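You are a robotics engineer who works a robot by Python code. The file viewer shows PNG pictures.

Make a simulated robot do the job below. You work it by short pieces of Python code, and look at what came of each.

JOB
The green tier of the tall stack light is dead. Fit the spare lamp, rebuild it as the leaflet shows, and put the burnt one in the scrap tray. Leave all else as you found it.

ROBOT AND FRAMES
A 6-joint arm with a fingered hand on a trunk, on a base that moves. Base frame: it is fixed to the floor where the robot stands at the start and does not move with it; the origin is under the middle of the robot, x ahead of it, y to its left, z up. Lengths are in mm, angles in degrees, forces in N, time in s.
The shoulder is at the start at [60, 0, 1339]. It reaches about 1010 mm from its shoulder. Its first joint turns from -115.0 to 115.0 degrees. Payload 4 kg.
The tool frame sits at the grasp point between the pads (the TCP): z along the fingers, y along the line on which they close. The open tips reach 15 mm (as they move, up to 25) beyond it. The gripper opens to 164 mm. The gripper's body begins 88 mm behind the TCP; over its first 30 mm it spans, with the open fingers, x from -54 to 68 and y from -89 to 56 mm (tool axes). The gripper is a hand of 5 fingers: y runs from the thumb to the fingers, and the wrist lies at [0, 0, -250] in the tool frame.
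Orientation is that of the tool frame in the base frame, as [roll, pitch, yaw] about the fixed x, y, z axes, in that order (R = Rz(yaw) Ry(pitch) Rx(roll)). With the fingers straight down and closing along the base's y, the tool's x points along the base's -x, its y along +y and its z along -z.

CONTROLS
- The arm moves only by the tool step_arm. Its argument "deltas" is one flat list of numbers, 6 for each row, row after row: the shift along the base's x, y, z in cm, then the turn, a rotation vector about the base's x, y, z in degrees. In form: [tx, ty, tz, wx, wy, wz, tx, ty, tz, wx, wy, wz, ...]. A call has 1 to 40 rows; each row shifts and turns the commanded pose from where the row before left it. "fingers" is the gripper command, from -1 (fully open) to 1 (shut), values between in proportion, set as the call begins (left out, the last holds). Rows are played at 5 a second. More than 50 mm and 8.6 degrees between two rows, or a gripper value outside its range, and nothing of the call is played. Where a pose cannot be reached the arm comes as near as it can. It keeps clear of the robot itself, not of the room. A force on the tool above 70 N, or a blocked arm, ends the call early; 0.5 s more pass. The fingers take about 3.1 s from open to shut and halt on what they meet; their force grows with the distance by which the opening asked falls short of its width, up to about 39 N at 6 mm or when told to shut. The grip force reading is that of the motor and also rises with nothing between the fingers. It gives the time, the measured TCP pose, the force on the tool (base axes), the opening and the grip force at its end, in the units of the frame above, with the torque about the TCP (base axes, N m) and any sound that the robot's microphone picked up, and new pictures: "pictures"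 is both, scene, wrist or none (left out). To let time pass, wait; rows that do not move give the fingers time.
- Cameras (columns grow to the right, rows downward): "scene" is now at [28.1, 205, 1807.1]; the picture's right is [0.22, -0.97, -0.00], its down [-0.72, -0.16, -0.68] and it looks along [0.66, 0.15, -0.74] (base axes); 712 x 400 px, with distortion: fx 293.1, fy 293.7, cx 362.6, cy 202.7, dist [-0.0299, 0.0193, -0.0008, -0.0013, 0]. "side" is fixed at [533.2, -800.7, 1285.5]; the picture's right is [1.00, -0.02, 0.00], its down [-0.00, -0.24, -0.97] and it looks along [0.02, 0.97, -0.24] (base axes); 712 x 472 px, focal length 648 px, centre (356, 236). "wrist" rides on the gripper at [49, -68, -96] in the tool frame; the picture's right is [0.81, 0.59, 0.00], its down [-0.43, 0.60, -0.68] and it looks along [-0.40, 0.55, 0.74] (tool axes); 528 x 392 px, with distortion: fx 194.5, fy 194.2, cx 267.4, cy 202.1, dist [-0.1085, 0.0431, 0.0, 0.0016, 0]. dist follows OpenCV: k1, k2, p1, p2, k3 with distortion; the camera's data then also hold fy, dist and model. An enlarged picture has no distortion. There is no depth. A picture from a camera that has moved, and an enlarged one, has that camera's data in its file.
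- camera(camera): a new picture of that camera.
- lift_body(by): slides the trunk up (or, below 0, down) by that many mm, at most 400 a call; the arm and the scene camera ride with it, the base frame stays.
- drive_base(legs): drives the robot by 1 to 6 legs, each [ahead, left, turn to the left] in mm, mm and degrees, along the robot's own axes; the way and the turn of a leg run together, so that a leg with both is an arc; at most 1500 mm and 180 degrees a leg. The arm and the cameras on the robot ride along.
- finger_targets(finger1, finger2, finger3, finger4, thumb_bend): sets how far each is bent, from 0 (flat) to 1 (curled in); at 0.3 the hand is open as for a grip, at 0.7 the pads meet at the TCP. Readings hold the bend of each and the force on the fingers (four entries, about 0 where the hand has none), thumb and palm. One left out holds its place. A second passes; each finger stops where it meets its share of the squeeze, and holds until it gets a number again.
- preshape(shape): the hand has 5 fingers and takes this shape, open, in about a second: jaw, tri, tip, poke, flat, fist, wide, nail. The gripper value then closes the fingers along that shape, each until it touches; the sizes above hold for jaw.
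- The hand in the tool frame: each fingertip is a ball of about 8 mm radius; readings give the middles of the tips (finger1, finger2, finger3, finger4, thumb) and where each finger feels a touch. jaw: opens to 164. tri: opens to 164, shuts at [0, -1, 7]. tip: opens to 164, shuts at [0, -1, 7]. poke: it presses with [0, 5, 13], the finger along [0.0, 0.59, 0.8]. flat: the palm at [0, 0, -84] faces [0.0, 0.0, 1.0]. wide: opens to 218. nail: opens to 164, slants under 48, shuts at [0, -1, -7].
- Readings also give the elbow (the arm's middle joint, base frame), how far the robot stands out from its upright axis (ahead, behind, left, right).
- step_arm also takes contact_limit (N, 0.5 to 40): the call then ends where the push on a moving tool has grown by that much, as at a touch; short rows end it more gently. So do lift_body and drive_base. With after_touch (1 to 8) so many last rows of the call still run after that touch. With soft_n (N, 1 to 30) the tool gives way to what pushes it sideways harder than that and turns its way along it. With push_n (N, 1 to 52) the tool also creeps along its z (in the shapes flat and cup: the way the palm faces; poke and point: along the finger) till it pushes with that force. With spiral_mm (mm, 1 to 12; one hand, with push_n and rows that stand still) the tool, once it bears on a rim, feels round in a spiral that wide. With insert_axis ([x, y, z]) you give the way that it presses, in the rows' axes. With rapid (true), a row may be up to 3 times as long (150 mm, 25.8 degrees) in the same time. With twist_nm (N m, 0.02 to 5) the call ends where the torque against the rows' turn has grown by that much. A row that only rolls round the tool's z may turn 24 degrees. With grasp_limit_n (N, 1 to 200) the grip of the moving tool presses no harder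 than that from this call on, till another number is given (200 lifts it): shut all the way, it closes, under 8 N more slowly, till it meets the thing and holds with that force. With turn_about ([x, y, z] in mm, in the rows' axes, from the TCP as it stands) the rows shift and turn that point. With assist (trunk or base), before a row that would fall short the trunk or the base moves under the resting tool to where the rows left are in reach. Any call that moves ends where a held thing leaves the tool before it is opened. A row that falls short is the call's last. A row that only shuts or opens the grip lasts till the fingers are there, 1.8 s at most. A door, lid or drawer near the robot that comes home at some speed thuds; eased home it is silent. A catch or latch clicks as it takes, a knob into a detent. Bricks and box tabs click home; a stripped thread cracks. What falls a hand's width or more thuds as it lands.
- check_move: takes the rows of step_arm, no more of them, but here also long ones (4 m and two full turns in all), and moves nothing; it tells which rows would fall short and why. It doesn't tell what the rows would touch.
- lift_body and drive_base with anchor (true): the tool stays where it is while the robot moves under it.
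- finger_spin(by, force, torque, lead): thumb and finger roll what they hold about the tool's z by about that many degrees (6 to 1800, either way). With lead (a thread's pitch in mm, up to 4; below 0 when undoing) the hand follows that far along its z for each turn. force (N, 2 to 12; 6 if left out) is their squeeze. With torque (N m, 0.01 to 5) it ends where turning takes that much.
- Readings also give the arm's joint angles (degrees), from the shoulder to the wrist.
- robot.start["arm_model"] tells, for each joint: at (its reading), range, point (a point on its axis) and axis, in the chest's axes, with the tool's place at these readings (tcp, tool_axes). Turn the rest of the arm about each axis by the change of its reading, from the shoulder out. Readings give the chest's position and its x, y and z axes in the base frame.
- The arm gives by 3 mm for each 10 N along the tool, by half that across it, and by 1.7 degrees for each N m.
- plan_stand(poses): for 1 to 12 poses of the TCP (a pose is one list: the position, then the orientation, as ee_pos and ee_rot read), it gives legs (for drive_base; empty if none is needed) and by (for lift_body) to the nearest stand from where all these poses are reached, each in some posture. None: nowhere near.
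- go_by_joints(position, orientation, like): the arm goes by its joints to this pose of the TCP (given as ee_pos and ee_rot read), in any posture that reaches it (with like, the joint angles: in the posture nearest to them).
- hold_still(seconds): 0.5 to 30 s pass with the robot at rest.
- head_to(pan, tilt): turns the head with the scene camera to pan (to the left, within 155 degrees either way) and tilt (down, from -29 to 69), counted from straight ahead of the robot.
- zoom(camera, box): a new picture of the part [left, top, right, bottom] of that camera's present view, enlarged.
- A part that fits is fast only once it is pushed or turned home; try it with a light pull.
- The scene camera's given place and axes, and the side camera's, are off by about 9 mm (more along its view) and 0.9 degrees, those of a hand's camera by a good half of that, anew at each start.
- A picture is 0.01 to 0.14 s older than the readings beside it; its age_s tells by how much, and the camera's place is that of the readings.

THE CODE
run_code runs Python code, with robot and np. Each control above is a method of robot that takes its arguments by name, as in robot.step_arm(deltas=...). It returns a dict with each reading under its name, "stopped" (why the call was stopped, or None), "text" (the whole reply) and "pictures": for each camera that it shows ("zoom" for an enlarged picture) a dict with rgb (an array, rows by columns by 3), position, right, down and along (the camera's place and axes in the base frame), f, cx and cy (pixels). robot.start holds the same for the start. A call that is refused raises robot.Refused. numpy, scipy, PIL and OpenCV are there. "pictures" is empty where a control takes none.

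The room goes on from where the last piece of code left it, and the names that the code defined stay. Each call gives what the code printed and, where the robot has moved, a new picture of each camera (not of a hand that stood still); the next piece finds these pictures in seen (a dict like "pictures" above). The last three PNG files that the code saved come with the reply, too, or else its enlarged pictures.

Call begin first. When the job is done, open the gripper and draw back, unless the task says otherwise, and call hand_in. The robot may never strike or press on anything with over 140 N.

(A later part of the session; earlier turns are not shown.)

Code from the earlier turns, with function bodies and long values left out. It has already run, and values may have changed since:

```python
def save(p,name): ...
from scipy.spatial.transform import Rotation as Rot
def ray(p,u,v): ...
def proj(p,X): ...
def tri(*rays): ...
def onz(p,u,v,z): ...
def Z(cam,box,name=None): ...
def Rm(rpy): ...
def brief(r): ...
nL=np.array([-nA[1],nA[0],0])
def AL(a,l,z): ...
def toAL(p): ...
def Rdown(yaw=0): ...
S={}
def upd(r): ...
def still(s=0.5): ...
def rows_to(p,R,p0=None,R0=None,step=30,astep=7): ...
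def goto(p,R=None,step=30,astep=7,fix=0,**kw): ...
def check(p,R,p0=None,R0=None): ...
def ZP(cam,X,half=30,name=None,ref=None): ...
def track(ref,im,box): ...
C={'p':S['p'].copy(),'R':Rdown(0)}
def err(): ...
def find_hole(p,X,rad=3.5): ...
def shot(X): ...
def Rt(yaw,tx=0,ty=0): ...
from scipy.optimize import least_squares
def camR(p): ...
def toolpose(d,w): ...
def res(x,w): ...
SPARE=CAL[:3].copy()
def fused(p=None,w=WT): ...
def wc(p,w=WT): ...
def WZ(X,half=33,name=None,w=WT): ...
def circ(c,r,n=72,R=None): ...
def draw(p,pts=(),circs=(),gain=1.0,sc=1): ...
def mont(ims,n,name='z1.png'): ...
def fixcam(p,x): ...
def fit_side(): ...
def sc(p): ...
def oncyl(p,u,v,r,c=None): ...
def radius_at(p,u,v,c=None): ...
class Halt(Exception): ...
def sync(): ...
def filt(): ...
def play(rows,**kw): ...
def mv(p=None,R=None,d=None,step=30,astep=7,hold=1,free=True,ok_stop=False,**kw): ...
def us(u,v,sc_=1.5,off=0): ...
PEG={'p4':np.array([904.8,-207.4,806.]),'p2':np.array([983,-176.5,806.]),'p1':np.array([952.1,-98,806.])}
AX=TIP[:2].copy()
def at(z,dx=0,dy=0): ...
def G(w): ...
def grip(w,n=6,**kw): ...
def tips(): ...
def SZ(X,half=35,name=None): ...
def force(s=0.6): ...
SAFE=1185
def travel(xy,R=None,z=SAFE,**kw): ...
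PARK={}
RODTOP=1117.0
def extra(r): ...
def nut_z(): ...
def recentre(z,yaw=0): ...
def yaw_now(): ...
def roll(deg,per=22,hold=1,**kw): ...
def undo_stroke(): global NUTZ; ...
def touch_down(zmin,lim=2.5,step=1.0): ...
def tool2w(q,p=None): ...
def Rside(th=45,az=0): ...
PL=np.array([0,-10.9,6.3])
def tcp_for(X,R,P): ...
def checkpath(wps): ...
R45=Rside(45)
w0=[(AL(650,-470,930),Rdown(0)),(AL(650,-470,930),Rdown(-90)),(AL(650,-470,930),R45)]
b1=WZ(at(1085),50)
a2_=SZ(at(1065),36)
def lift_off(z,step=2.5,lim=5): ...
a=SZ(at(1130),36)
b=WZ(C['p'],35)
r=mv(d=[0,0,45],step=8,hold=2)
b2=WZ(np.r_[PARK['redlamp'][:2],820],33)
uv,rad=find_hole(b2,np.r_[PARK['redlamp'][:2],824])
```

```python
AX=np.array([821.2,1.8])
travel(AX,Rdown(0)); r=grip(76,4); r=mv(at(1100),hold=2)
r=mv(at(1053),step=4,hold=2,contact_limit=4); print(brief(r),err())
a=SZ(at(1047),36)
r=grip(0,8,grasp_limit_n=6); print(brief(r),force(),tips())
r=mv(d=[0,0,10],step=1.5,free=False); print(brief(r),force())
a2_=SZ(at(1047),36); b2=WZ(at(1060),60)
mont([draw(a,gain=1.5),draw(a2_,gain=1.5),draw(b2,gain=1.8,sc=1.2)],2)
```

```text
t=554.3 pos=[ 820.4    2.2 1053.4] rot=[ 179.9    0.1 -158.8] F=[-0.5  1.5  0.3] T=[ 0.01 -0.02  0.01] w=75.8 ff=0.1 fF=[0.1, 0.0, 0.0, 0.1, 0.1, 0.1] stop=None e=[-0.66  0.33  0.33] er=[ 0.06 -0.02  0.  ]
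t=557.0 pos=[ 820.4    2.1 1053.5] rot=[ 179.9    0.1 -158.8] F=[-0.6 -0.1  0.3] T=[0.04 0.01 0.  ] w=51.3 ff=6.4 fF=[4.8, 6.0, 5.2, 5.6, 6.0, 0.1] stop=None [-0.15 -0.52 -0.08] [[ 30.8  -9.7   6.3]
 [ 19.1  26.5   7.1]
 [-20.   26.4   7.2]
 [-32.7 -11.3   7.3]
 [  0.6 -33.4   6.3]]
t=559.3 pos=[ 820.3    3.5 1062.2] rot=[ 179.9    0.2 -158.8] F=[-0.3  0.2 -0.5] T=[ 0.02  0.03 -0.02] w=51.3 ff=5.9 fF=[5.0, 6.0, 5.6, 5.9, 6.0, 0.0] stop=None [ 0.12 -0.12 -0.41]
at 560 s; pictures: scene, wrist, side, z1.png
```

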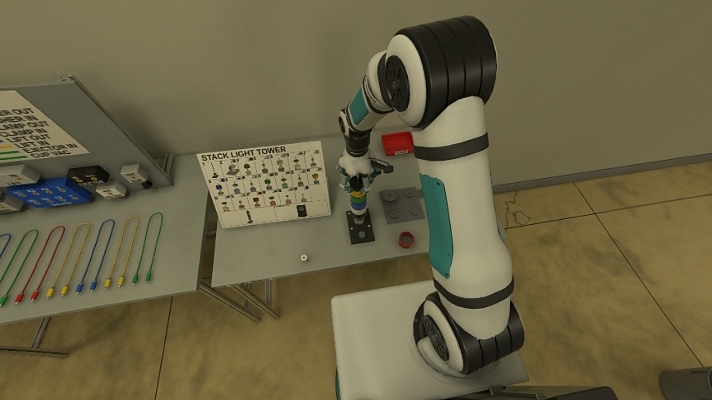

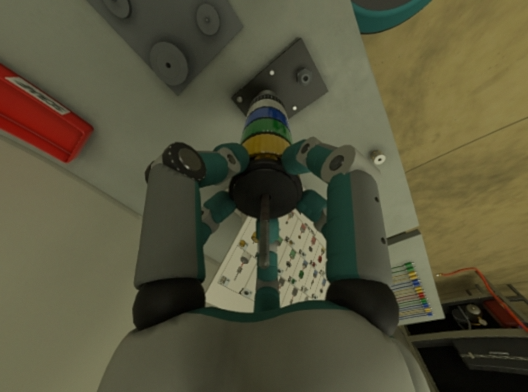

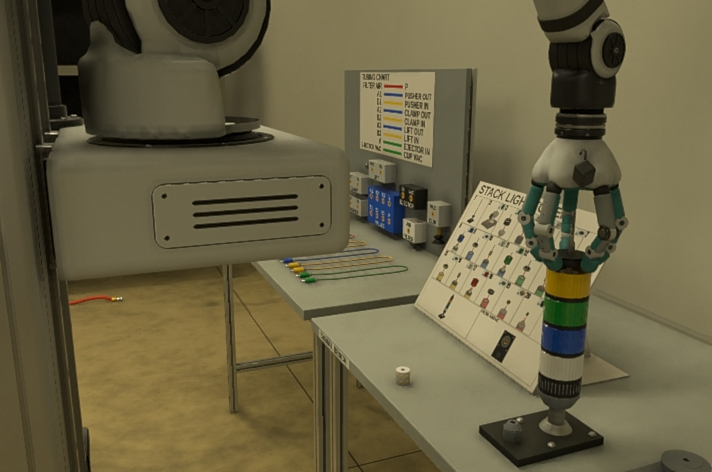

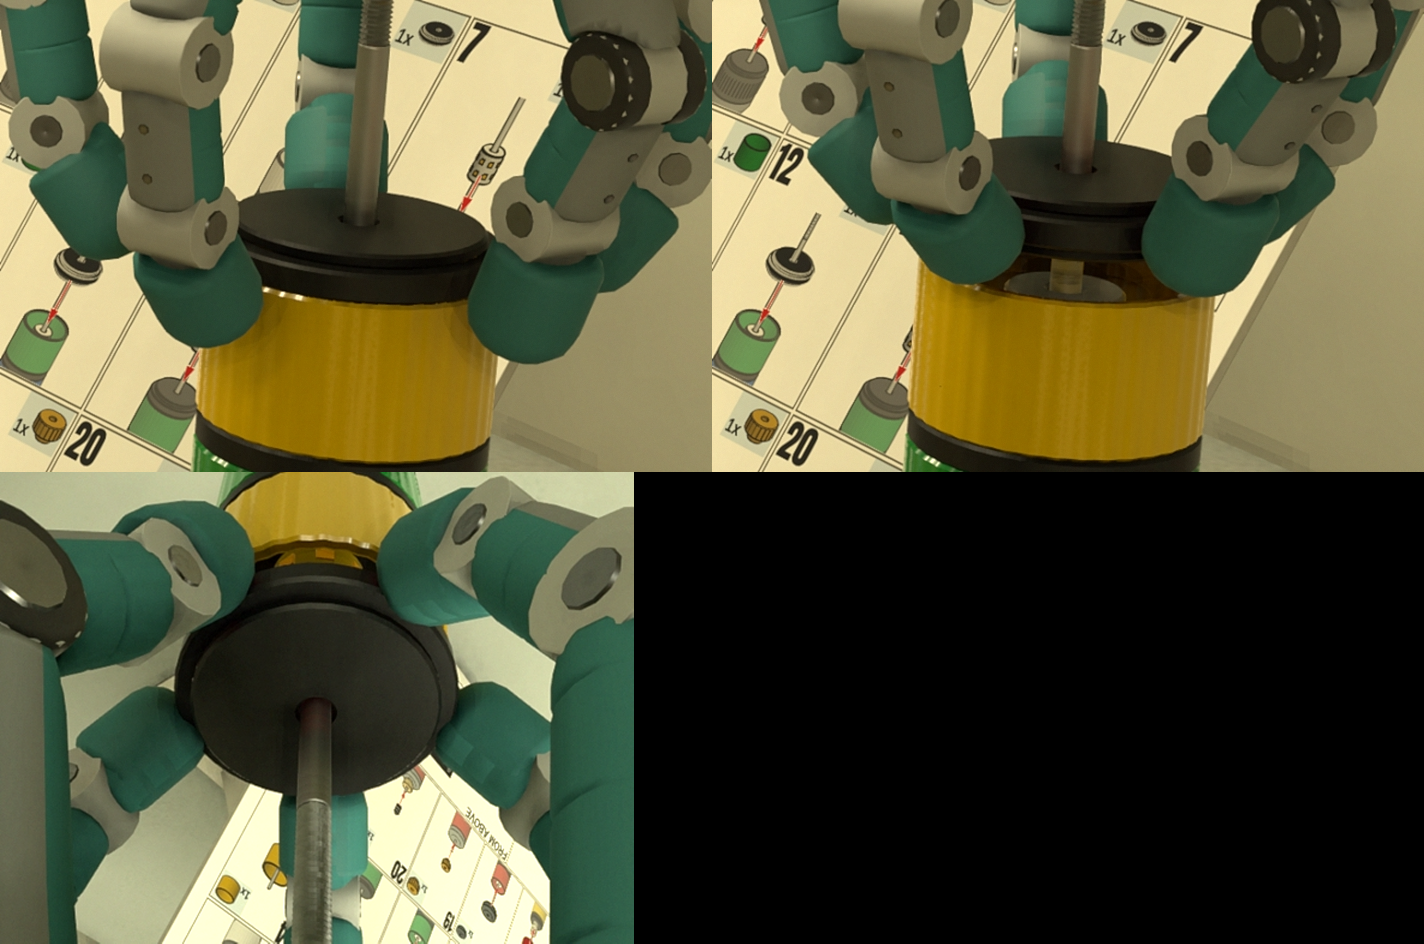

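```python
r=lift_off(1140); r=mv(d=[0,0,8],hold=2); print(err(),tips())
a=SZ(at(1130),40); bh=WZ(C['p'],50)
travel(PEG['p4'],Rdown(0),step=20); r=mv(np.r_[PEG['p4'][:2],905],hold=2); print(err())
b=WZ(PEG['p4'],30)
mont([draw(a,[at(RODTOP)],gain=1.5),draw(bh,[tool2w([0,0,2],bh)],gain=2.2,sc=1.2),draw(b,[PEG['p4']+[0,0,1],PEG['p4']+[0,0,10]],[(PEG['p4']+[0,0,1],15.5)],gain=1.8,sc=1.2)],2)
```

```text
lift: t=566.5 pos=[ 821.1    1.9 1140.7] rot=[ 179.8    0.2 -158.8] F=[ 0.6  1.2 -0.5] T=[ 0.02 -0.03 -0.01] w=51.3 ff=6.7 fF=[4.3, 6.3, 5.4, 6.3, 6.1, 0.0] stop=None
e=[ 0.36 -0.56 -0.33] er=[ 0.08 -0.1   0.  ] [[ 30.1 -11.    6.1]
 [ 18.3  25.4   6.4]
 [-19.9  25.6   6.1]
 [-31.6 -11.4   7. ]
 [ -0.5 -34.3   6.4]]
e=[-1.36  0.08  0.51] er=[-0.19 -0.08 -0.07]
at 574 s; pictures: scene, wrist, side, z1.png
```

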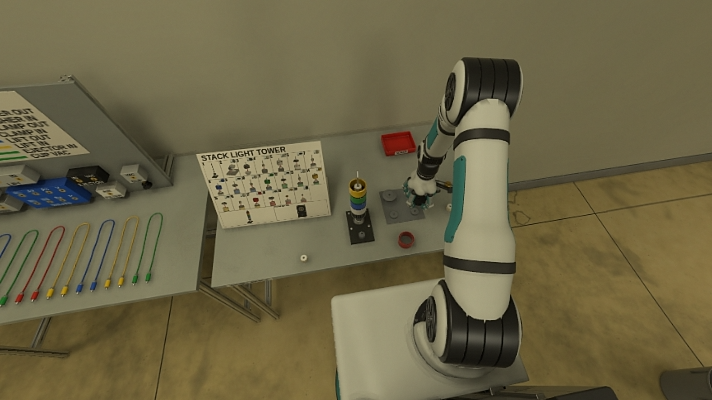

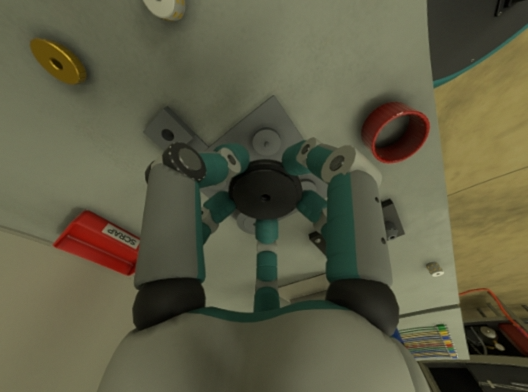

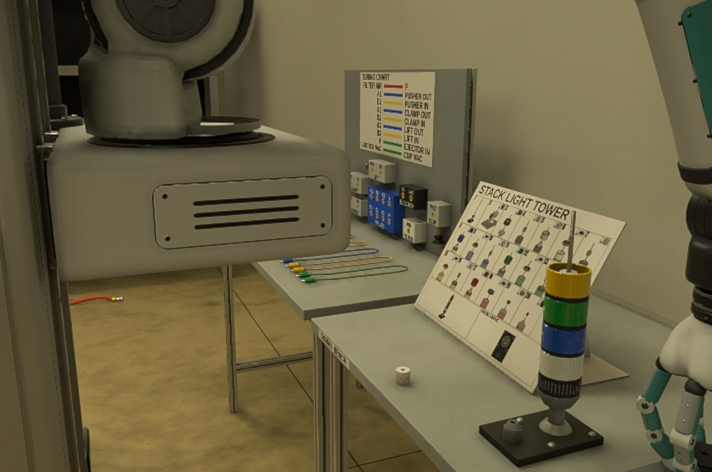

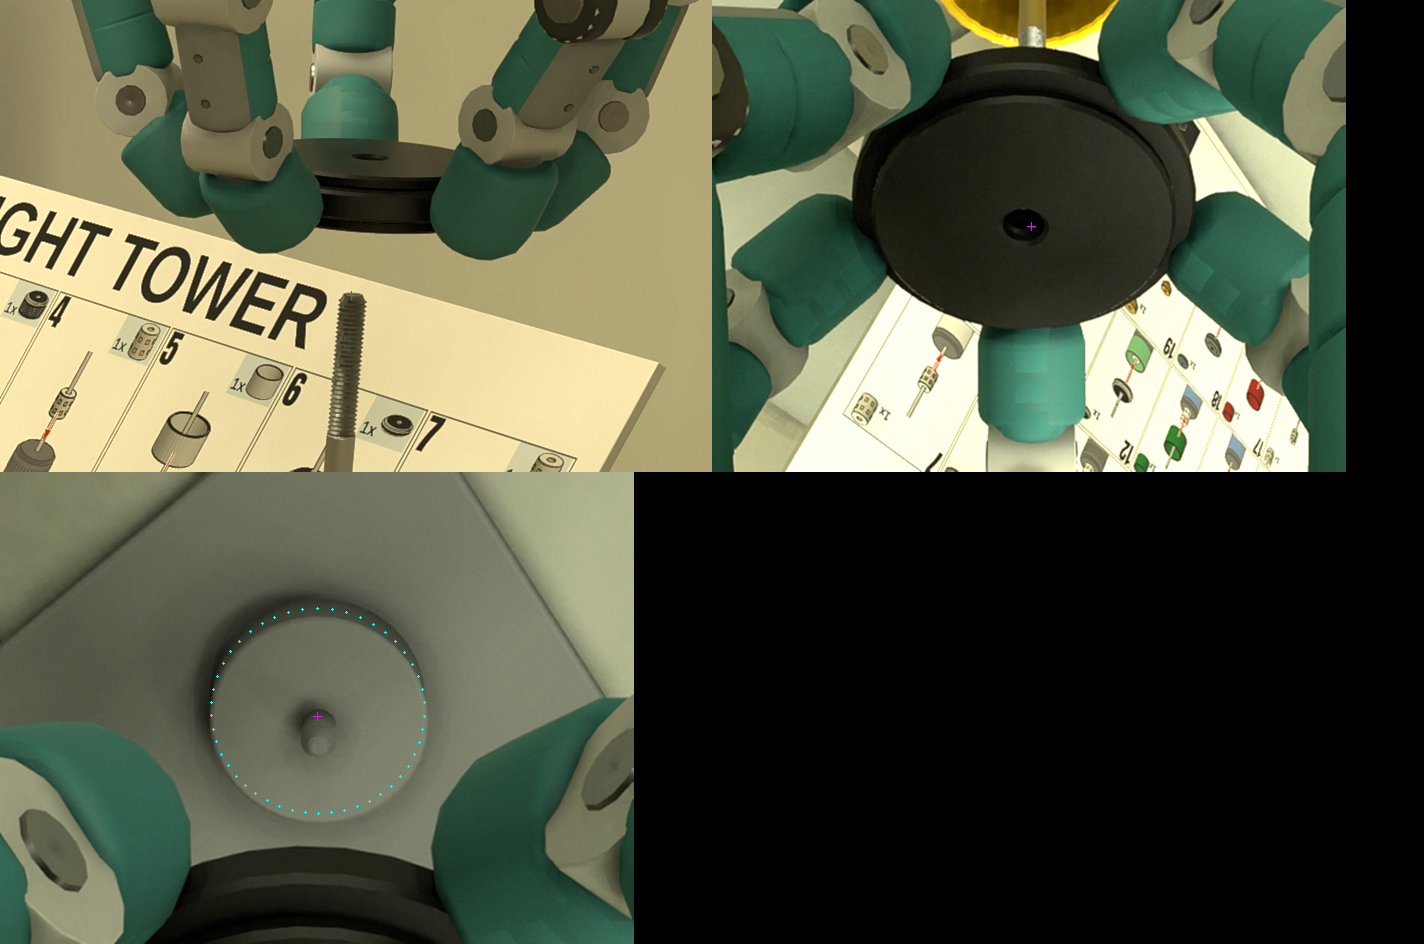

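```python
def in_tool(p,uv,zt):
    o,d=ray(p,*uv); o=p['tR'].inv().apply(o-p['tp']); d=p['tR'].inv().apply(d); return o+d*(zt-o[2])/d[2]
h=in_tool(bh,us(1026,227,1.2,712),2.0); print('hole in tool',h)
PEG['p4']=onz(b,*us(319,724-472,1.2),808); print(PEG['p4'])
tgt=PEG['p4'][:2]-Rdown(0).apply(h)[:2]
r=mv(np.r_[tgt,838],hold=2); print(err())
r=touch_down(816,2.5); print(force())
DISCZ=C['p'][2]
```

```text
hole in tool [-0.74 -0.41  2.  ]
[ 904.79 -206.54  808.  ]
e=[-1.66  0.28  0.25] er=[-0.19  0.02 -0.06]
  >> ["stopped in row 17: the force on the tool changed by as much as was asked; the commanded pose now lies on the row's line, as far along as the tool got"]
touch: t=579.0 pos=[ 904.3 -205.9  823.6] rot=[-179.7    0.  -158.9] F=[-0.1 -0.8  0. ] T=[-0.04  0.    0.  ] w=51.4 ff=6.5 fF=[4.2, 6.4, 5.3, 5.6, 6.8, 0.0] stop=stopped in row 17: the force on the tool changed by as much as was asked; 
[-0.39 -0.09  0.12]
at 580 s; pictures: scene, wrist, side
```

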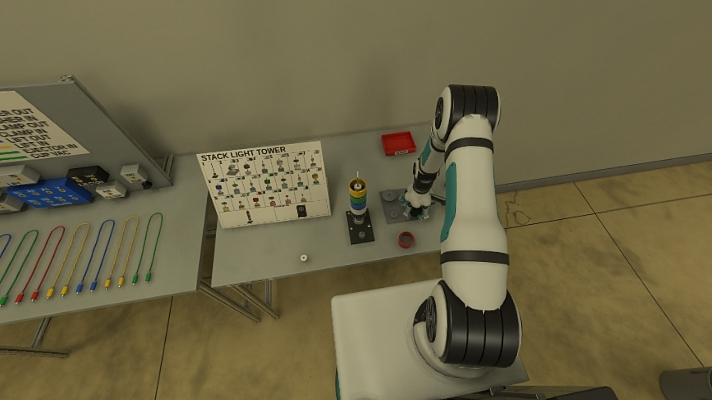

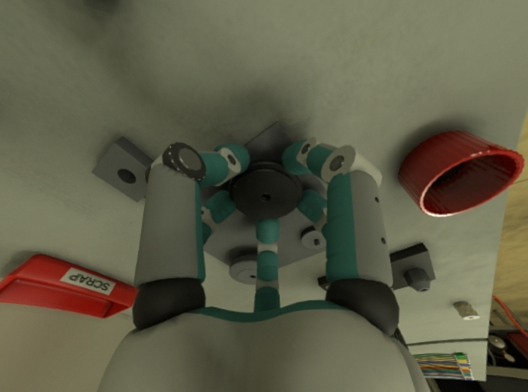

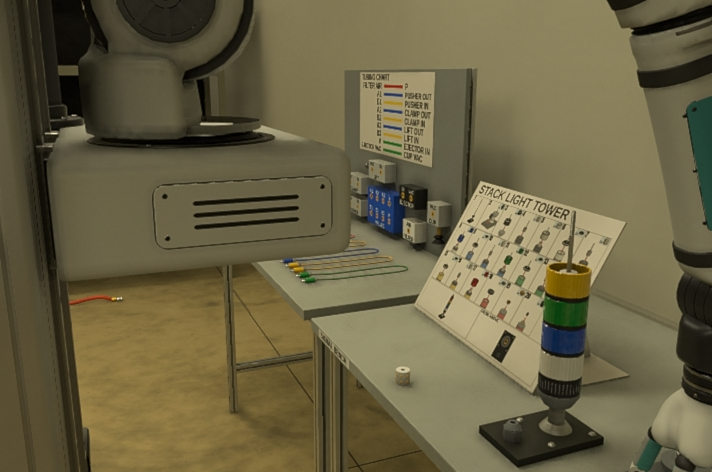

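```python
r=grip(76,4); r=mv(d=[0,0,40],step=8,hold=2)
discpic=WZ(PEG['p4']+[0,0,12],45)
travel(AX,Rdown(0)); r=mv(at(1070),hold=2)
r=mv(at(1039),step=2,hold=2,contact_limit=3); print(brief(r),err())
a=SZ(at(1112),36)
r=grip(0,8,grasp_limit_n=7); print(brief(r),force(),tips())
r=mv(d=[0,0,12],step=1.5,free=False); print(brief(r),force())
a2_=SZ(at(1025),36)
mont([draw(discpic,[PEG['p4']+[0,0,14]],gain=1.8,sc=1.2),draw(a,[at(RODTOP)],gain=1.5),draw(a2_,gain=1.5)],2)
```

```text
t=593.3 pos=[ 822.7    2.7 1038.8] rot=[-179.8    0.  -158.6] F=[-0.1  0.  -0.3] T=[ 0.   -0.02 -0.02] w=75.9 ff=0.1 fF=[0.1, 0.0, 0.1, 0.1, 0.1, 0.0] stop=None e=[ 1.24  0.75 -0.17] er=[-0.12 -0.04  0.12]
t=596.3 pos=[ 822.3    2.5 1039.2] rot=[-179.8    0.1 -158.6] F=[ 1.5 -0.1  0.4] T=[-0.01 -0.02  0.01] w=53.0 ff=7.4 fF=[6.9, 6.1, 5.6, 7.4, 5.3, 0.0] stop=None [-0.01  0.11  0.28] [[ 32.   -9.7   7.1]
 [ 18.9  26.9   5.6]
 [-19.1  26.7   5.7]
 [-31.   -9.4   6.6]
 [ -0.3 -33.9   5.8]]
t=599.4 pos=[ 821.7    2.5 1050.3] rot=[-179.8    0.  -158.6] F=[ 0.6  0.  -0.7] T=[0.02 0.02 0.01] w=52.1 ff=6.5 fF=[6.7, 5.7, 5.2, 7.4, 5.7, 0.1] stop=None [ 0.16 -0.14  0.14]
at 600 s; pictures: scene, wrist, side, z1.png
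```

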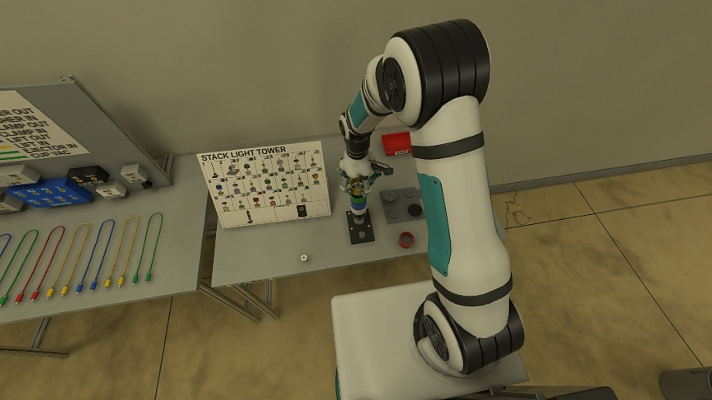

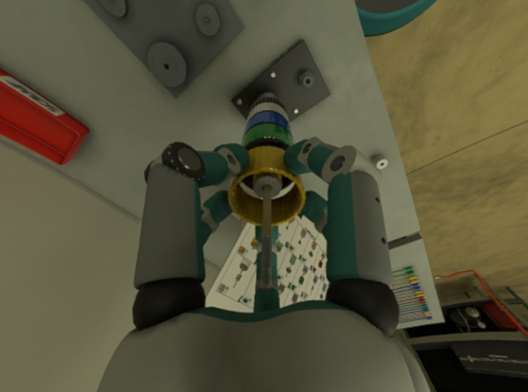

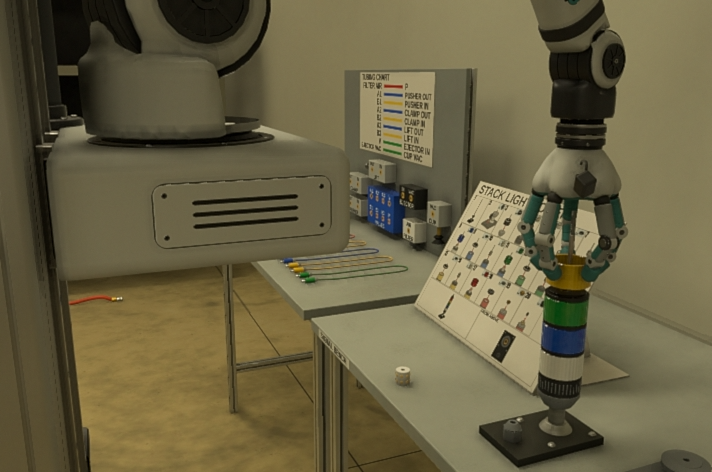

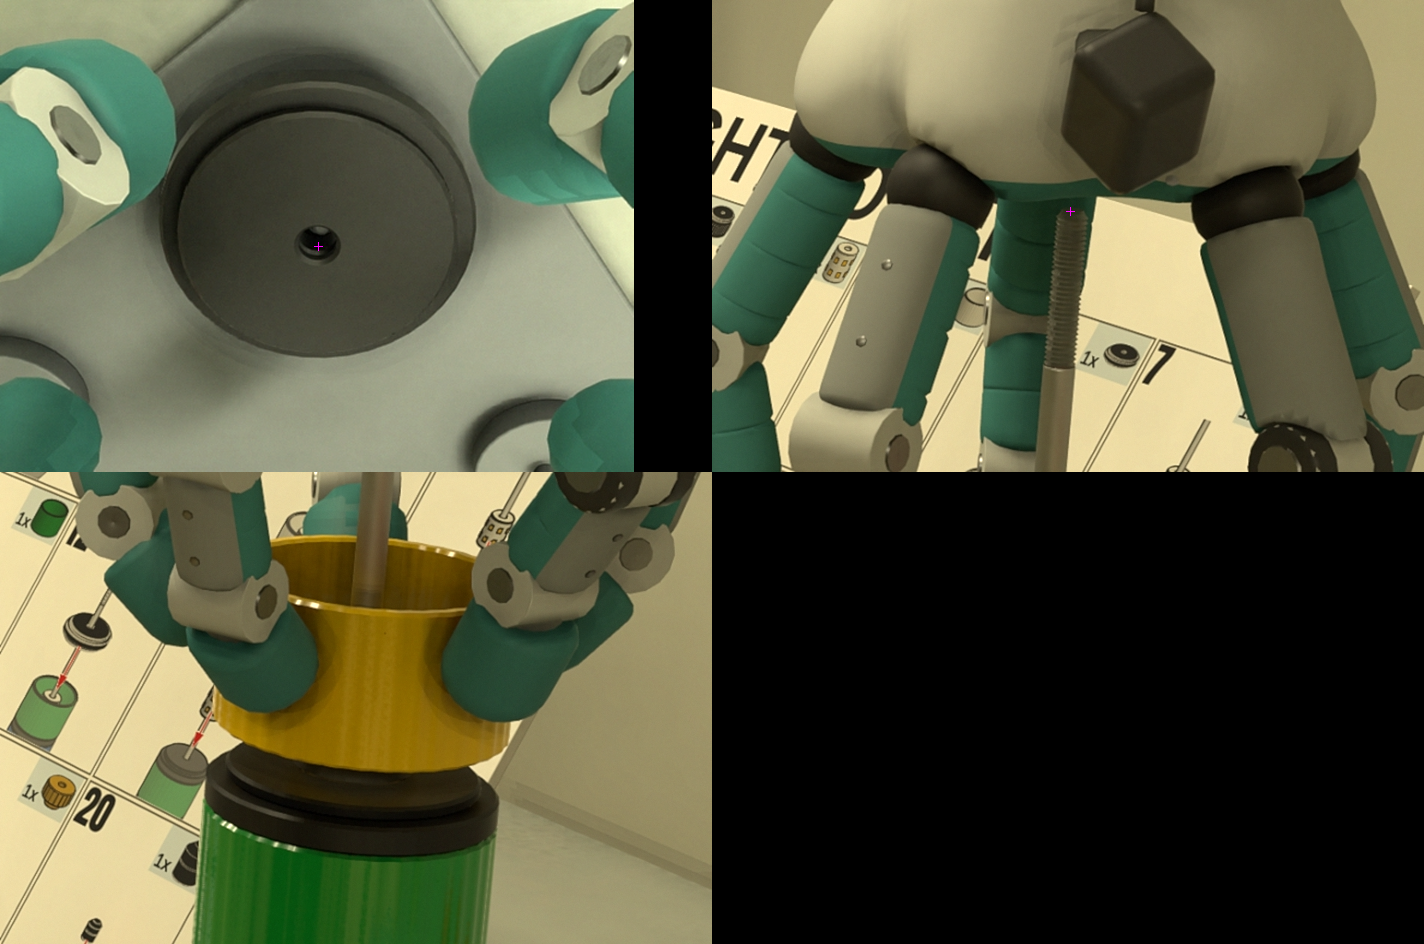

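```python
r=mv(at(1165),step=5,free=False); print(brief(r))
PARK['yellow']=AL(945,-530,0)
print(checkpath([(np.r_[PARK['yellow'][:2],SAFE],Rdown(0)),(np.r_[PARK['yellow'][:2],822],Rdown(0))]))
travel(PARK['yellow'],Rdown(0),step=20); r=mv(np.r_[PARK['yellow'][:2],842],hold=2); print(err())
r=touch_down(822,2.5); print(force()); YELZ=C['p'][2]
r=grip(76,4); r=mv(d=[0,0,45],step=8,hold=2)
b=WZ(np.r_[PARK['yellow'][:2],820],60)
travel(AX,Rdown(0)); r=grip(44,4); r=mv(at(1070),hold=2); a=SZ(at(1025),36)
r=mv(at(1037),step=2,hold=2,contact_limit=3); print(brief(r),err())
r=grip(0,8,grasp_limit_n=7); print(brief(r),force(),tips())
r=mv(d=[0,0,12],step=1.5,free=False); print(brief(r),force())
a2_=SZ(at(1025),36)
mont([draw(b,[np.r_[PARK['yellow'][:2],832]],[(np.r_[PARK['yellow'][:2],832],27.5)],gain=1.5,sc=1.2),draw(a,gain=1.5),draw(a2_,gain=1.5)],2)
```

```text
t=605.0 pos=[ 822.     1.2 1164.9] rot=[-179.8    0.  -158.6] F=[-1.  -0.4 -0.2] T=[ 0.01  0.01 -0.01] w=52.1 ff=7.1 fF=[6.6, 5.8, 5.2, 7.2, 6.3, 0.0] stop=None
(4, ['every row is in reach'])
e=[ 0.92 -0.43 -0.25] er=[-0.06 -0.03  0.14]
  >> ["stopped in row 17: the force on the tool changed by as much as was asked; the commanded pose now lies on the row's line, as far along as the tool got"]
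touch: t=616.5 pos=[1074.  -152.4  827.7] rot=[-179.8    0.1 -158.6] F=[-0.6 -0.2  0.5] T=[-0.01 -0.04  0.  ] w=52.8 ff=7.0 fF=[6.7, 5.9, 5.5, 7.4, 6.4, 0.1] stop=stopped in row 17: the force on the tool changed by as much as was asked; 
[-0.16  0.28  0.83]
t=634.3 pos=[ 821.6    0.9 1036.8] rot=[-179.6    0.1 -159. ] F=[-0.1 -1.1 -0.4] T=[-0.01  0.03 -0.03] w=43.4 ff=0.1 fF=[0.1, 0.1, 0.1, 0.0, 0.1, 0.1] stop=None e=[ 0.33 -0.75 -0.17] er=[-0.2  -0.14 -0.12]
t=636.9 pos=[ 821.2    0.8 1036.7] rot=[-179.6    0.  -159. ] F=[-2.6 -0.2  1.1] T=[-0.01  0.02 -0.01] w=16.8 ff=4.7 fF=[5.7, 5.4, 4.5, 4.3, 4.2, 0.1] stop=None [-1.93  0.24  0.11] [[ 14.8  -4.5   7.2]
 [ 10.6  13.8   6.6]
 [ -9.6  13.8   6. ]
 [-16.7  -5.6   5.4]
 [ -0.6 -17.2   5.9]]
t=639.9 pos=[ 822.7    1.2 1048.7] rot=[-179.6    0.  -159. ] F=[-3.5  0.1 -1.2] T=[-0.02  0.04 -0.05] w=17.4 ff=6.8 fF=[7.7, 7.2, 6.4, 5.5, 5.8, 0.1] stop=None [-3.42  0.82 -1.44]
at 641 s; pictures: scene, wrist, side, z1.png
```

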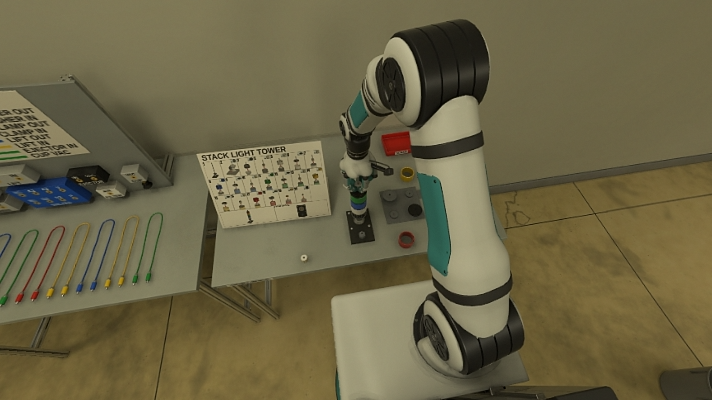

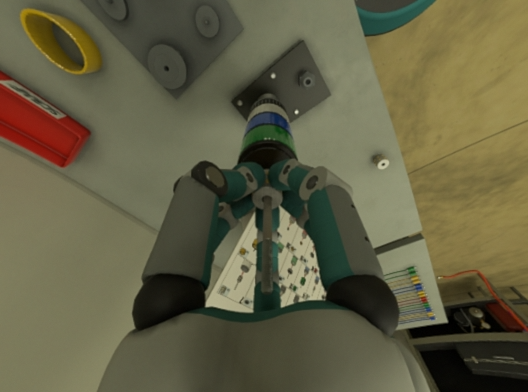

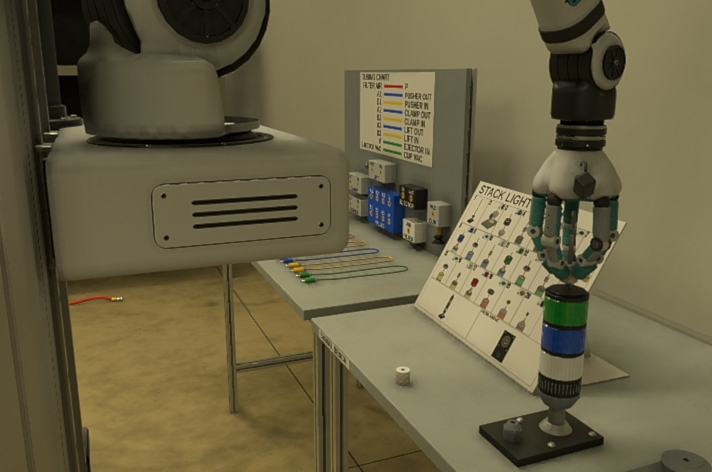

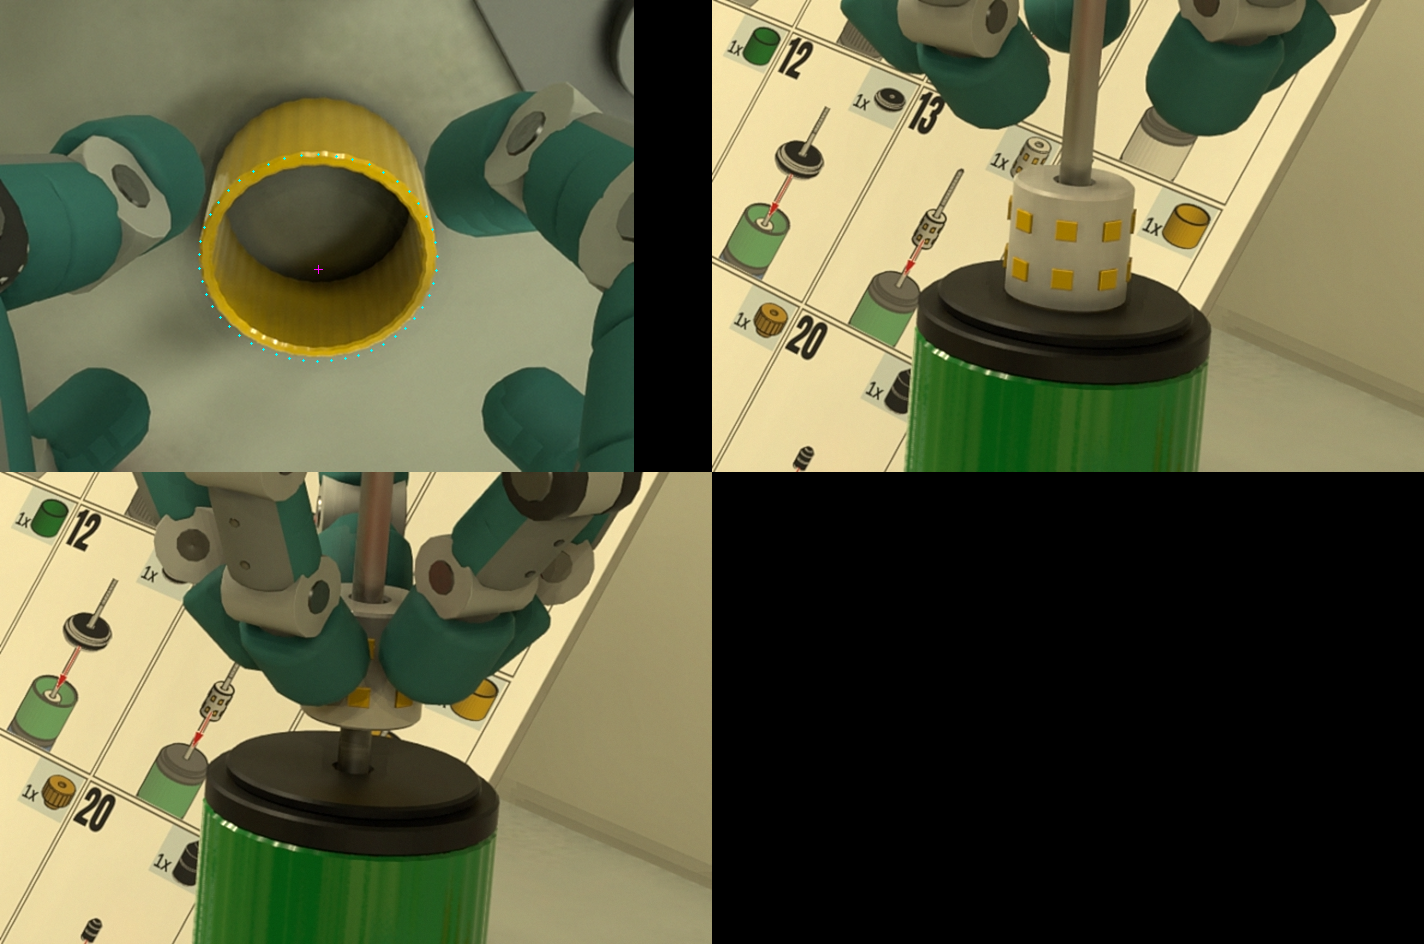

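```python
def slide(z,seg=12,step=2.5,lim=5,gain=0.25,verbose=False):
    while abs(z-C['p'][2])>0.05:
        f=force(0.5); dxy=np.clip(gain*f[:2],-1,1)*(np.abs(f[:2])>0.6)
        dz=np.clip(z-C['p'][2],-seg,seg)
        if verbose: print(C['p'],f)
        if np.any(dxy): mv(d=[dxy[0],dxy[1],0],free=False,hold=0)
        xy=C['p'][:2].copy(); R=C['R']; v,vr=C['v'],C['vr']
        r=mv(d=[0,0,dz],step=step,free=False,contact_limit=lim,ok_stop=True)
        if r['stopped']:
            C['p'][:2]=xy; C['R']=R; C['v']=max(v,0.25); C['vr']=vr; print('stop at',brief(r)[:120]); return False
    return True
print(slide(1150,seg=15,verbose=True)); r=mv(d=[0,0,8],hold=2); print(err(),tips())
a=SZ(at(1130),36); b=WZ(C['p'],35)
PARK['yellamp']=AL(715,-160,0)
travel(PARK['yellamp'],Rdown(0),step=20); r=mv(np.r_[PARK['yellamp'][:2],836],hold=2); print(err())
r=touch_down(817,2.0); print(force())
r=grip(44,4); r=mv(d=[0,0,45],step=8,hold=2)
b2=WZ(np.r_[PARK['yellamp'][:2],820],33); uv,rad=find_hole(b2,np.r_[PARK['yellamp'][:2],824]); PARK['yellamp']=onz(b2,*uv,824); print(PARK['yellamp'],rad,toAL(PARK['yellamp']))
mont([draw(a,[at(RODTOP)],gain=1.5),draw(b2,[PARK['yellamp']],gain=1.5,sc=1.2)],2)
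```

```text
[ 821.27    1.65 1048.97] [-3.32  0.42 -1.1 ]
[ 820.44    1.65 1063.97] [-1.26  1.25 -0.59]
[ 820.12    1.96 1078.97] [ 0.3  -0.54  0.45]
[ 820.12    1.96 1093.97] [-1.41  1.17 -0.39]
[ 819.77    2.25 1108.97] [-2.14 -1.69 -0.55]
[ 819.24    1.83 1123.97] [-0.21  0.02 -0.26]
[ 819.24    1.83 1138.97] [-0.22 -0.09 -0.26]
True
e=[1.23 0.06 0.17] er=[-0.16 -0.11 -0.1 ] [[ 15.3  -4.6   9.1]
 [ 10.8  13.8   7.2]
 [-11.9  14.4   6. ]
 [-16.7  -5.    5.7]
 [  0.4 -17.2   6. ]]
e=[ 0.62 -0.67  0.68] er=[0.2  0.3  0.01]
  >> ["stopped in row 14: the force on the tool changed by as much as was asked; the commanded pose now lies on the row's line, as far along as the tool got"]
touch: t=667.2 pos=[724.7 109.  823.9] rot=[ 179.7   -0.3 -158.9] F=[-0.1  0.5  1.2] T=[-0.03 -0.03 -0.01] w=17.0 ff=6.2 fF=[5.4, 5.4, 5.3, 6.4, 5.0, 0.0] stop=stopped in row 14: the force on the tool changed by as much as was asked; the
[ 0.07 -0.06  0.24]
[725.62 109.15 824.  ] 3.108019199644179 [ 715.99 -160.64  824.  ]
at 672 s; pictures: scene, wrist, side, z1.png
```

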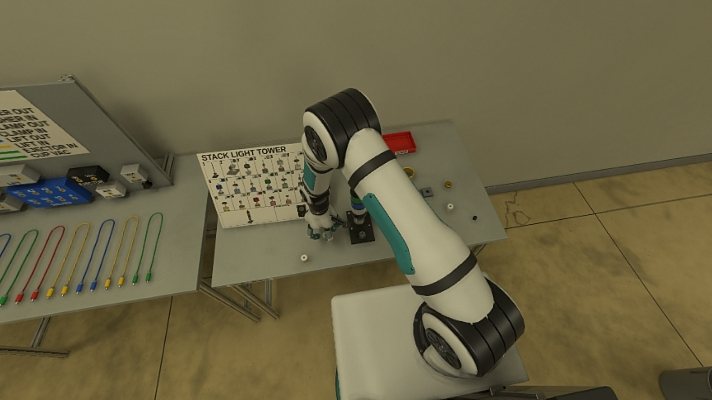

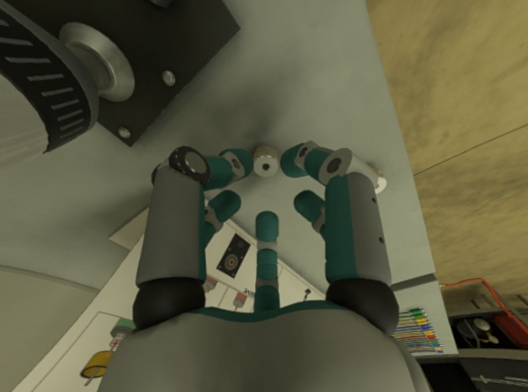

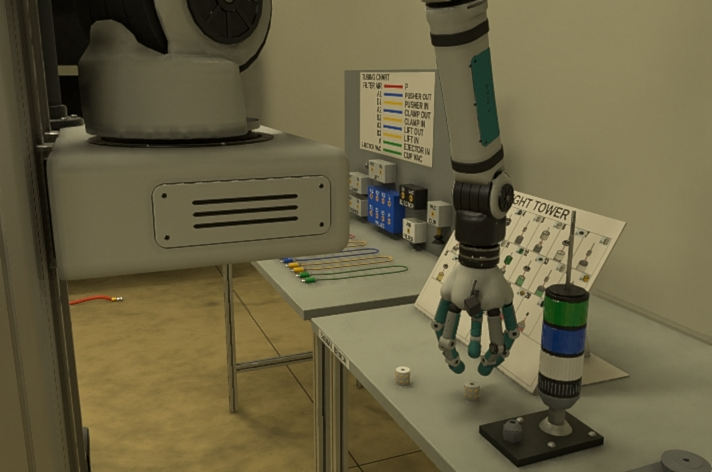

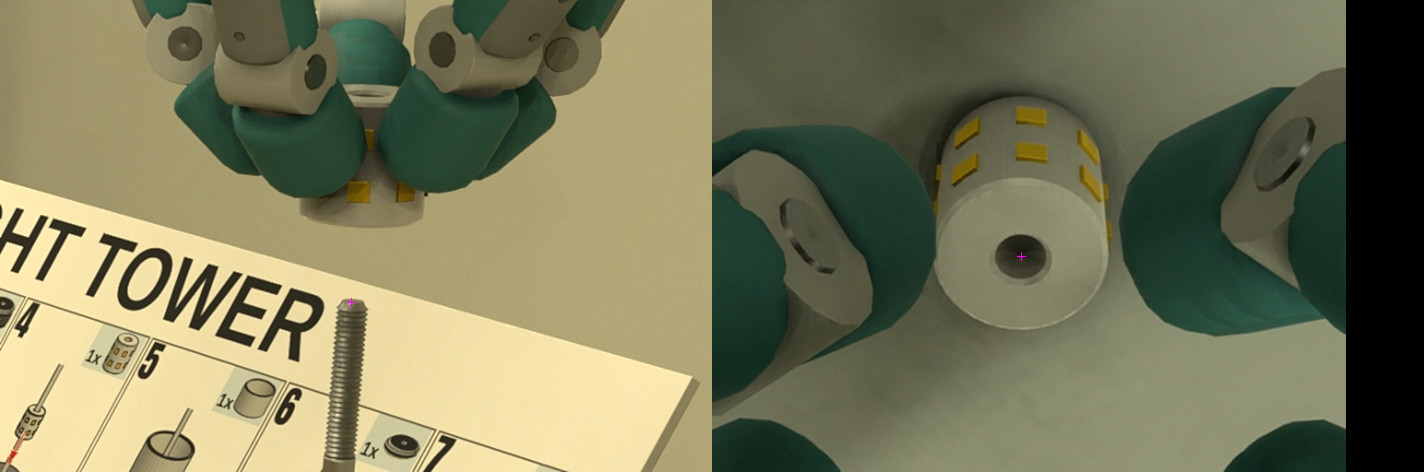

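```python
travel(AL(715,-160,0)); r=mv(AL(715,-470,SAFE),Rdown(-90))
r=upd(robot.drive_base(legs=[[-150,0,0]])); print(r['text']); sync()
R45=Rside(45,-6)
w0=[(AL(680,-500,SAFE),Rdown(-90)),(AL(680,-500,1000),Rdown(-90)),(AL(680,-500,950),R45)]
print(checkpath(w0))
print(checkpath(w0+[(tcp_for(np.r_[PARK['red'][:2],822],R45,PL),R45)]))
print(checkpath(w0+[(AL(650,-470,1170),R45)]))
RT=Rside(45,9)
print(checkpath(w0+[(AL(650,-470,1170),R45),(at(1170),RT),(at(985),RT)]))
print(checkpath(w0+[(AL(640,-77,930),Rside(45,30)),(AL(640,-77,818),Rside(45,30))]))
print(checkpath(w0+[(AL(640,-77,1170),Rside(45,30)),(AL(650,50,1170),Rside(45,30)),(AL(650,50,820),Rside(45,30))]))
```

```text
time: 679.7
ee_pos: [701.4, -233.9, 1186.0]
ee_rot: [-179.8, 0.1, 111.4]
wrist_force: [0.3, -0.4, -0.1]
torque: [0.0, 0.0, -0.03]
gripper_width: 45.1
finger_force: 0.1
shape: jaw
bend: [0.59, 0.59, 0.59, 0.59, 0.59]
finger forces: [0.0, 0.1, 0.1, 0.0, 0.0, 0.0]
fingertips: [[29.2, -9.2, 5.5], [18.2, 24.7, 6.3], [-17.9, 24.3, 6.0], [-28.3, -8.4, 7.1], [0.1, -30.5, 5.6]]
joint angles: [9.4, 13.0, 0.0, 118.3, -0.2, 48.7, -9.6]
elbow: [378.0, -300.8, 1673.2]
trunk travel left (down, up): [-867.0, 123.0]
robot x, y, heading: [204.8, -345.8, 21.1]
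stands out: [565.0, 328.0, 308.0, 311.0]
chest position: [208.0, -347.0, 1339.1]
chest axes: [[0.9331, 0.3596, -0.0011], [-0.3596, 0.9331, -0.0006], [0.0009, 0.001, 1.0]]
head pan, tilt: [-10.0, 58.0]
(4, ["would fall short: row 4 (row 4: the arm can't take that pose from this posture; short by 27.0 mm and 24.0 degrees; another posture of the arm reaches the last pose; with assist the robot looks for a place from which the rows are in reach)"])
(5, ["would fall short: row 4, 5 (row 4: the arm can't take that pose from this posture; short by 27.0 mm and 24.0 degrees; another posture of the arm reaches the last pose; with assist the robot looks for a place from which the rows are in reach)"])
(5, ["would fall short: row 4, 5 (row 4: the arm can't take that pose from this posture; short by 27.0 mm and 24.0 degrees; another posture of the arm reaches the last pose; with assist the robot looks for a place from which the rows are in reach)"])
(7, ["would fall short: row 4, 5, 6, 7 (row 4: the arm can't take that pose from this posture; short by 27.0 mm and 24.0 degrees; another posture of the arm reaches the last pose; with assist the robot looks for a place from which the rows are in reach)"])
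(7, ["would fall short: row 4, 5, 6, 7 (row 4: the arm can't take that pose from this posture; short by 27.0 mm and 24.0 degrees; another posture of the arm reaches the last pose; with assist the robot looks for a place from which the rows are in reach)"])
(9, ["would fall short: row 4, 5, 6, 7, 8, 9 (row 4: the arm can't take that pose from this posture; short by 27.0 mm and 24.0 degrees; another posture of the arm reaches the last pose; with assist the robot looks for a place from which the rows are in reach)"])
at 680 s; pictures: scene, wrist, side
```

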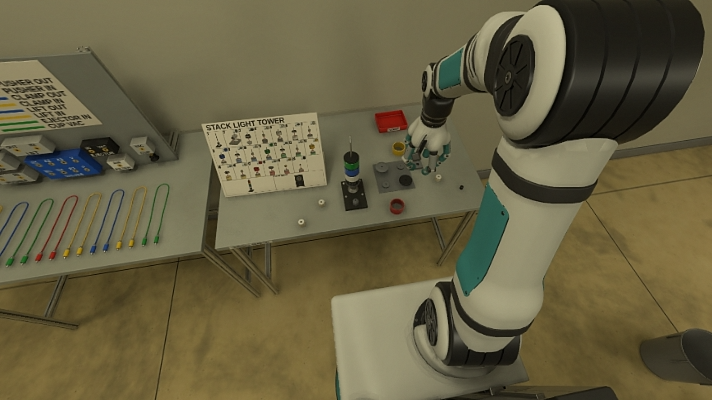

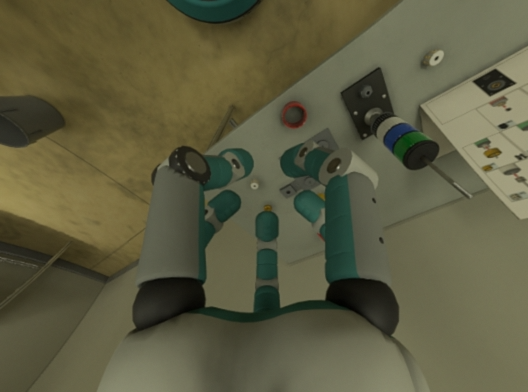

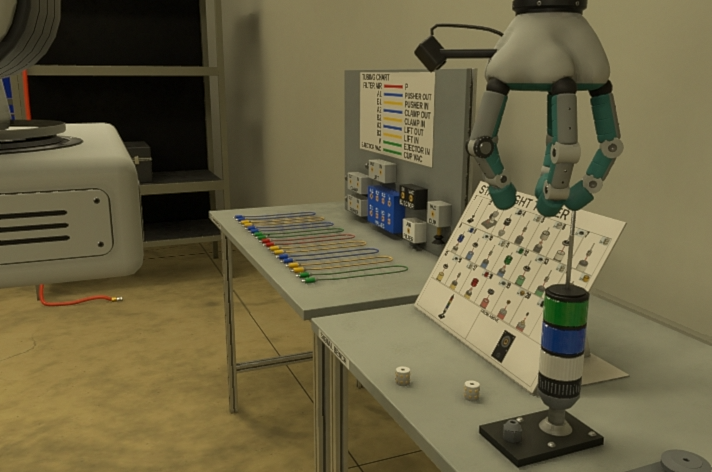

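```python
AM=robot.start['arm_model']
def fk(q,chest=None):
    T=np.eye(4)
    pts=[]
    for i in range(7):
        ax=np.array(AM['axis'][i],float); pt=np.array(AM['point'][i],float)
        pts.append(T[:3,:3]@pt+T[:3,3])
        if np.linalg.norm(ax)<0.5: continue
        R=Rot.from_rotvec(ax/np.linalg.norm(ax)*(q[i]-AM['at'][i]),degrees=True).as_matrix()
        M=np.eye(4); M[:3,:3]=R; M[:3,3]=pt-R@pt; T=T@M
    p=T[:3,:3]@np.array(AM['tcp'])+T[:3,3]; R=T[:3,:3]@np.array(AM['tool_axes']).T
    cp,cA=chest if chest is not None else (np.array(S['r']['chest position']),np.array(S['r']['chest axes']).T)
    return cp+cA@p,Rot.from_matrix(cA@R),[cp+cA@x for x in pts]
def ik(p,R,q0,dz=0):
    ch=(np.array(S['r']['chest position'])+[0,0,dz],np.array(S['r']['chest axes']).T); idx=[0,1,3,4,5,6]
    def f(x):
        q=np.zeros(7); q[idx]=x; a,b,_=fk(q,ch); return np.r_[a-p,(b*R.inv()).as_rotvec(degrees=True)*3]
    s=least_squares(f,np.array(q0,float)[idx]); q=np.zeros(7); q[idx]=s.x; return q.round(1),round(float(np.linalg.norm(s.fun)),2)
print(fk(S['r']['joint angles'])[0],S['p'])
q0=[5,50,0,115,0,-45,0]
for th,dz in [(45,0),(50,100),(55,100)]:
    print('th',th,'dz',dz)
    for n,X,az in [('lens',AL(650,-455,822),-6),('high',AL(650,-455,1170),-6),('top',at(1170),9),('green',at(988),9),('spare',AL(639,-77,815),32),('spare hi',AL(639,-77,1170),32),('burnt',AL(640,-570,815),-18)]:
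        R=Rside(th,az); print('  ',n,ik(tcp_for(X,R,PL),R,q0,dz))
```

```text
[ 700.48 -235.82 1186.8 ] [ 701.4 -233.9 1186. ]
th 45 dz 0
   lens (array([  6.1,  71.1,   0. , 113.6,  -0.2, -49.7,   0. ]), 0.0)
   high (array([  6.1,  10.5,   0. , 137.1,  -1. , -12.6,   0.8]), 0.0)
   top (array([ -9.4,  24.8,   0. , 115.1,   1.6,  -4.9,  -1.4]), 0.0)
   green (array([ -9.4,  49.2,   0. , 109.8,   0.4, -24. ,  -0.1]), 0.0)
   spare (array([-32.3,  73.5,   0. , 100.4,   0.2, -39. ,  -0. ]), 0.0)
   spare hi (array([-32.3,  19.8,   0. , 123.2,   0.9,  -8. ,  -0.8]), 0.0)
   burnt (array([ 18.6,  72.3,   0. , 110.5,  -0.7, -47.8,   0. ]), 0.0)
th 50 dz 100
   lens (array([  6.1,  89.9,   0. ,  97.9,  -0.2, -57.8,   0. ]), 0.0)
   high (array([  6.1,  29.3,   0. , 137.6,  -0.4, -36.9,   0.2]), 0.0)
   top (array([ -9.4,  38.4,   0. , 116.3,   0.4, -24.7,  -0.2]), 0.0)
   green (array([ -9.4,  65.7,   0. , 102.6,   0.3, -38.3,  -0. ]), 0.0)
   spare (array([-32.4,  91.8,   0. ,  84.6,   0.2, -46.5,   0. ]), 0.0)
   spare hi (array([-32.3,  34.8,   0. , 124.1,   0.3, -29. ,  -0.1]), 0.0)
   burnt (array([ 18.6,  91. ,   0. ,  94.6,  -0.7, -55.6,  -0. ]), 0.0)
th 55 dz 100
   lens (array([  6.1,  92.8,   0. ,  96.7,  -0.2, -64.5,   0. ]), 0.0)
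   high (array([  6.1,  31.8,   0. , 139. ,  -0.3, -45.8,   0.1]), 0.0)
   top (array([ -9.4,  39.7,   0. , 118.2,   0.4, -32.9,  -0.1]), 0.0)
   green (array([ -9.4,  67.7,   0. , 103.2,   0.3, -45.9,  -0. ]), 0.0)
   spare (array([-32.4,  94.3,   0. ,  83.8,   0.2, -53.2,   0. ]), 0.0)
   spare hi (array([-32.4,  36.5,   0. , 125.9,   0.3, -37.4,  -0.1]), 0.0)
   burnt (array([ 18.6,  93.9,   0. ,  93.4,  -0.7, -62.3,  -0.1]), 0.0)
at 680 s; pictures: none, as the robot has not moved
```

```python
TH=50
def azfor(X):
    ch=np.array(S['r']['chest position']); cA=np.array(S['r']['chest axes']).T; sh=ch+cA@[59,0.3,0]
    d=toAL(np.array(X)-sh); return np.degrees(np.arctan2(d[1],d[0]))
def rpy(R): return [float(x) for x in R.as_euler('xyz',degrees=True)]
r=upd(robot.lift_body(by=100)); print(brief(r)); sync()
X=AL(640,-500,1130); R=Rside(TH,azfor(X)); q,e=ik(X,R,q0); print(q,e)
qa=np.array(S['r']['joint angles'])
for t in np.linspace(0,1,6): print(toAL(fk(qa+(q-qa)*t)[0]))
r=upd(robot.go_by_joints(position=[float(x) for x in X],orientation=rpy(R),like=[float(x) for x in q])); print(r['text']); sync()
```

```text
t=681.5 pos=[ 701.5 -234.  1285.2] rot=[-179.8    0.1  111.4] F=[-0.5  0.6 -1.1] T=[0.05 0.01 0.03] w=45.1 ff=0.0 fF=[0.0, 0.0, 0.1, 0.1, 0.1, 0.0] stop=None
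[ 11.2  38.9   0.  135.5  -0.  -44.4   0.1] 0.0
[ 568.92 -472.06 1285.62]
[ 601.71 -480.36 1230.92]
[ 625.52 -487.52 1187.5 ]
[ 639.91 -493.32 1156.02]
[ 644.63 -497.55 1136.8 ]
[ 639.68 -500.01 1129.8 ]
time: 684.7
ee_pos: [778.1, -234.9, 1130.6]
ee_rot: [130.2, -0.3, 99.7]
wrist_force: [-0.1, -0.9, -0.5]
torque: [-0.01, 0.01, 0.02]
gripper_width: 45.2
finger_force: 0.1
shape: jaw
bend: [0.59, 0.59, 0.59, 0.59, 0.59]
finger forces: [0.0, 0.1, 0.1, 0.0, 0.0, 0.0]
fingertips: [[29.2, -9.2, 5.5], [18.2, 24.7, 6.3], [-17.9, 24.3, 6.0], [-28.3, -8.4, 7.1], [0.1, -30.5, 5.6]]
joint angles: [11.3, 38.6, 0.0, 135.5, -0.1, -44.0, 0.3]
elbow: [512.5, -283.2, 1692.5]
trunk travel left (down, up): [-967.0, 23.0]
robot x, y, heading: [204.9, -345.8, 21.1]
stands out: [610.0, 327.0, 308.0, 311.0]
chest position: [208.6, -345.7, 1438.8]
chest axes: [[0.9331, 0.3596, -0.0014], [-0.3596, 0.9331, -0.0005], [0.0011, 0.001, 1.0]]
head pan, tilt: [-10.0, 58.0]
at 685 s; pictures: scene, wrist, side
```

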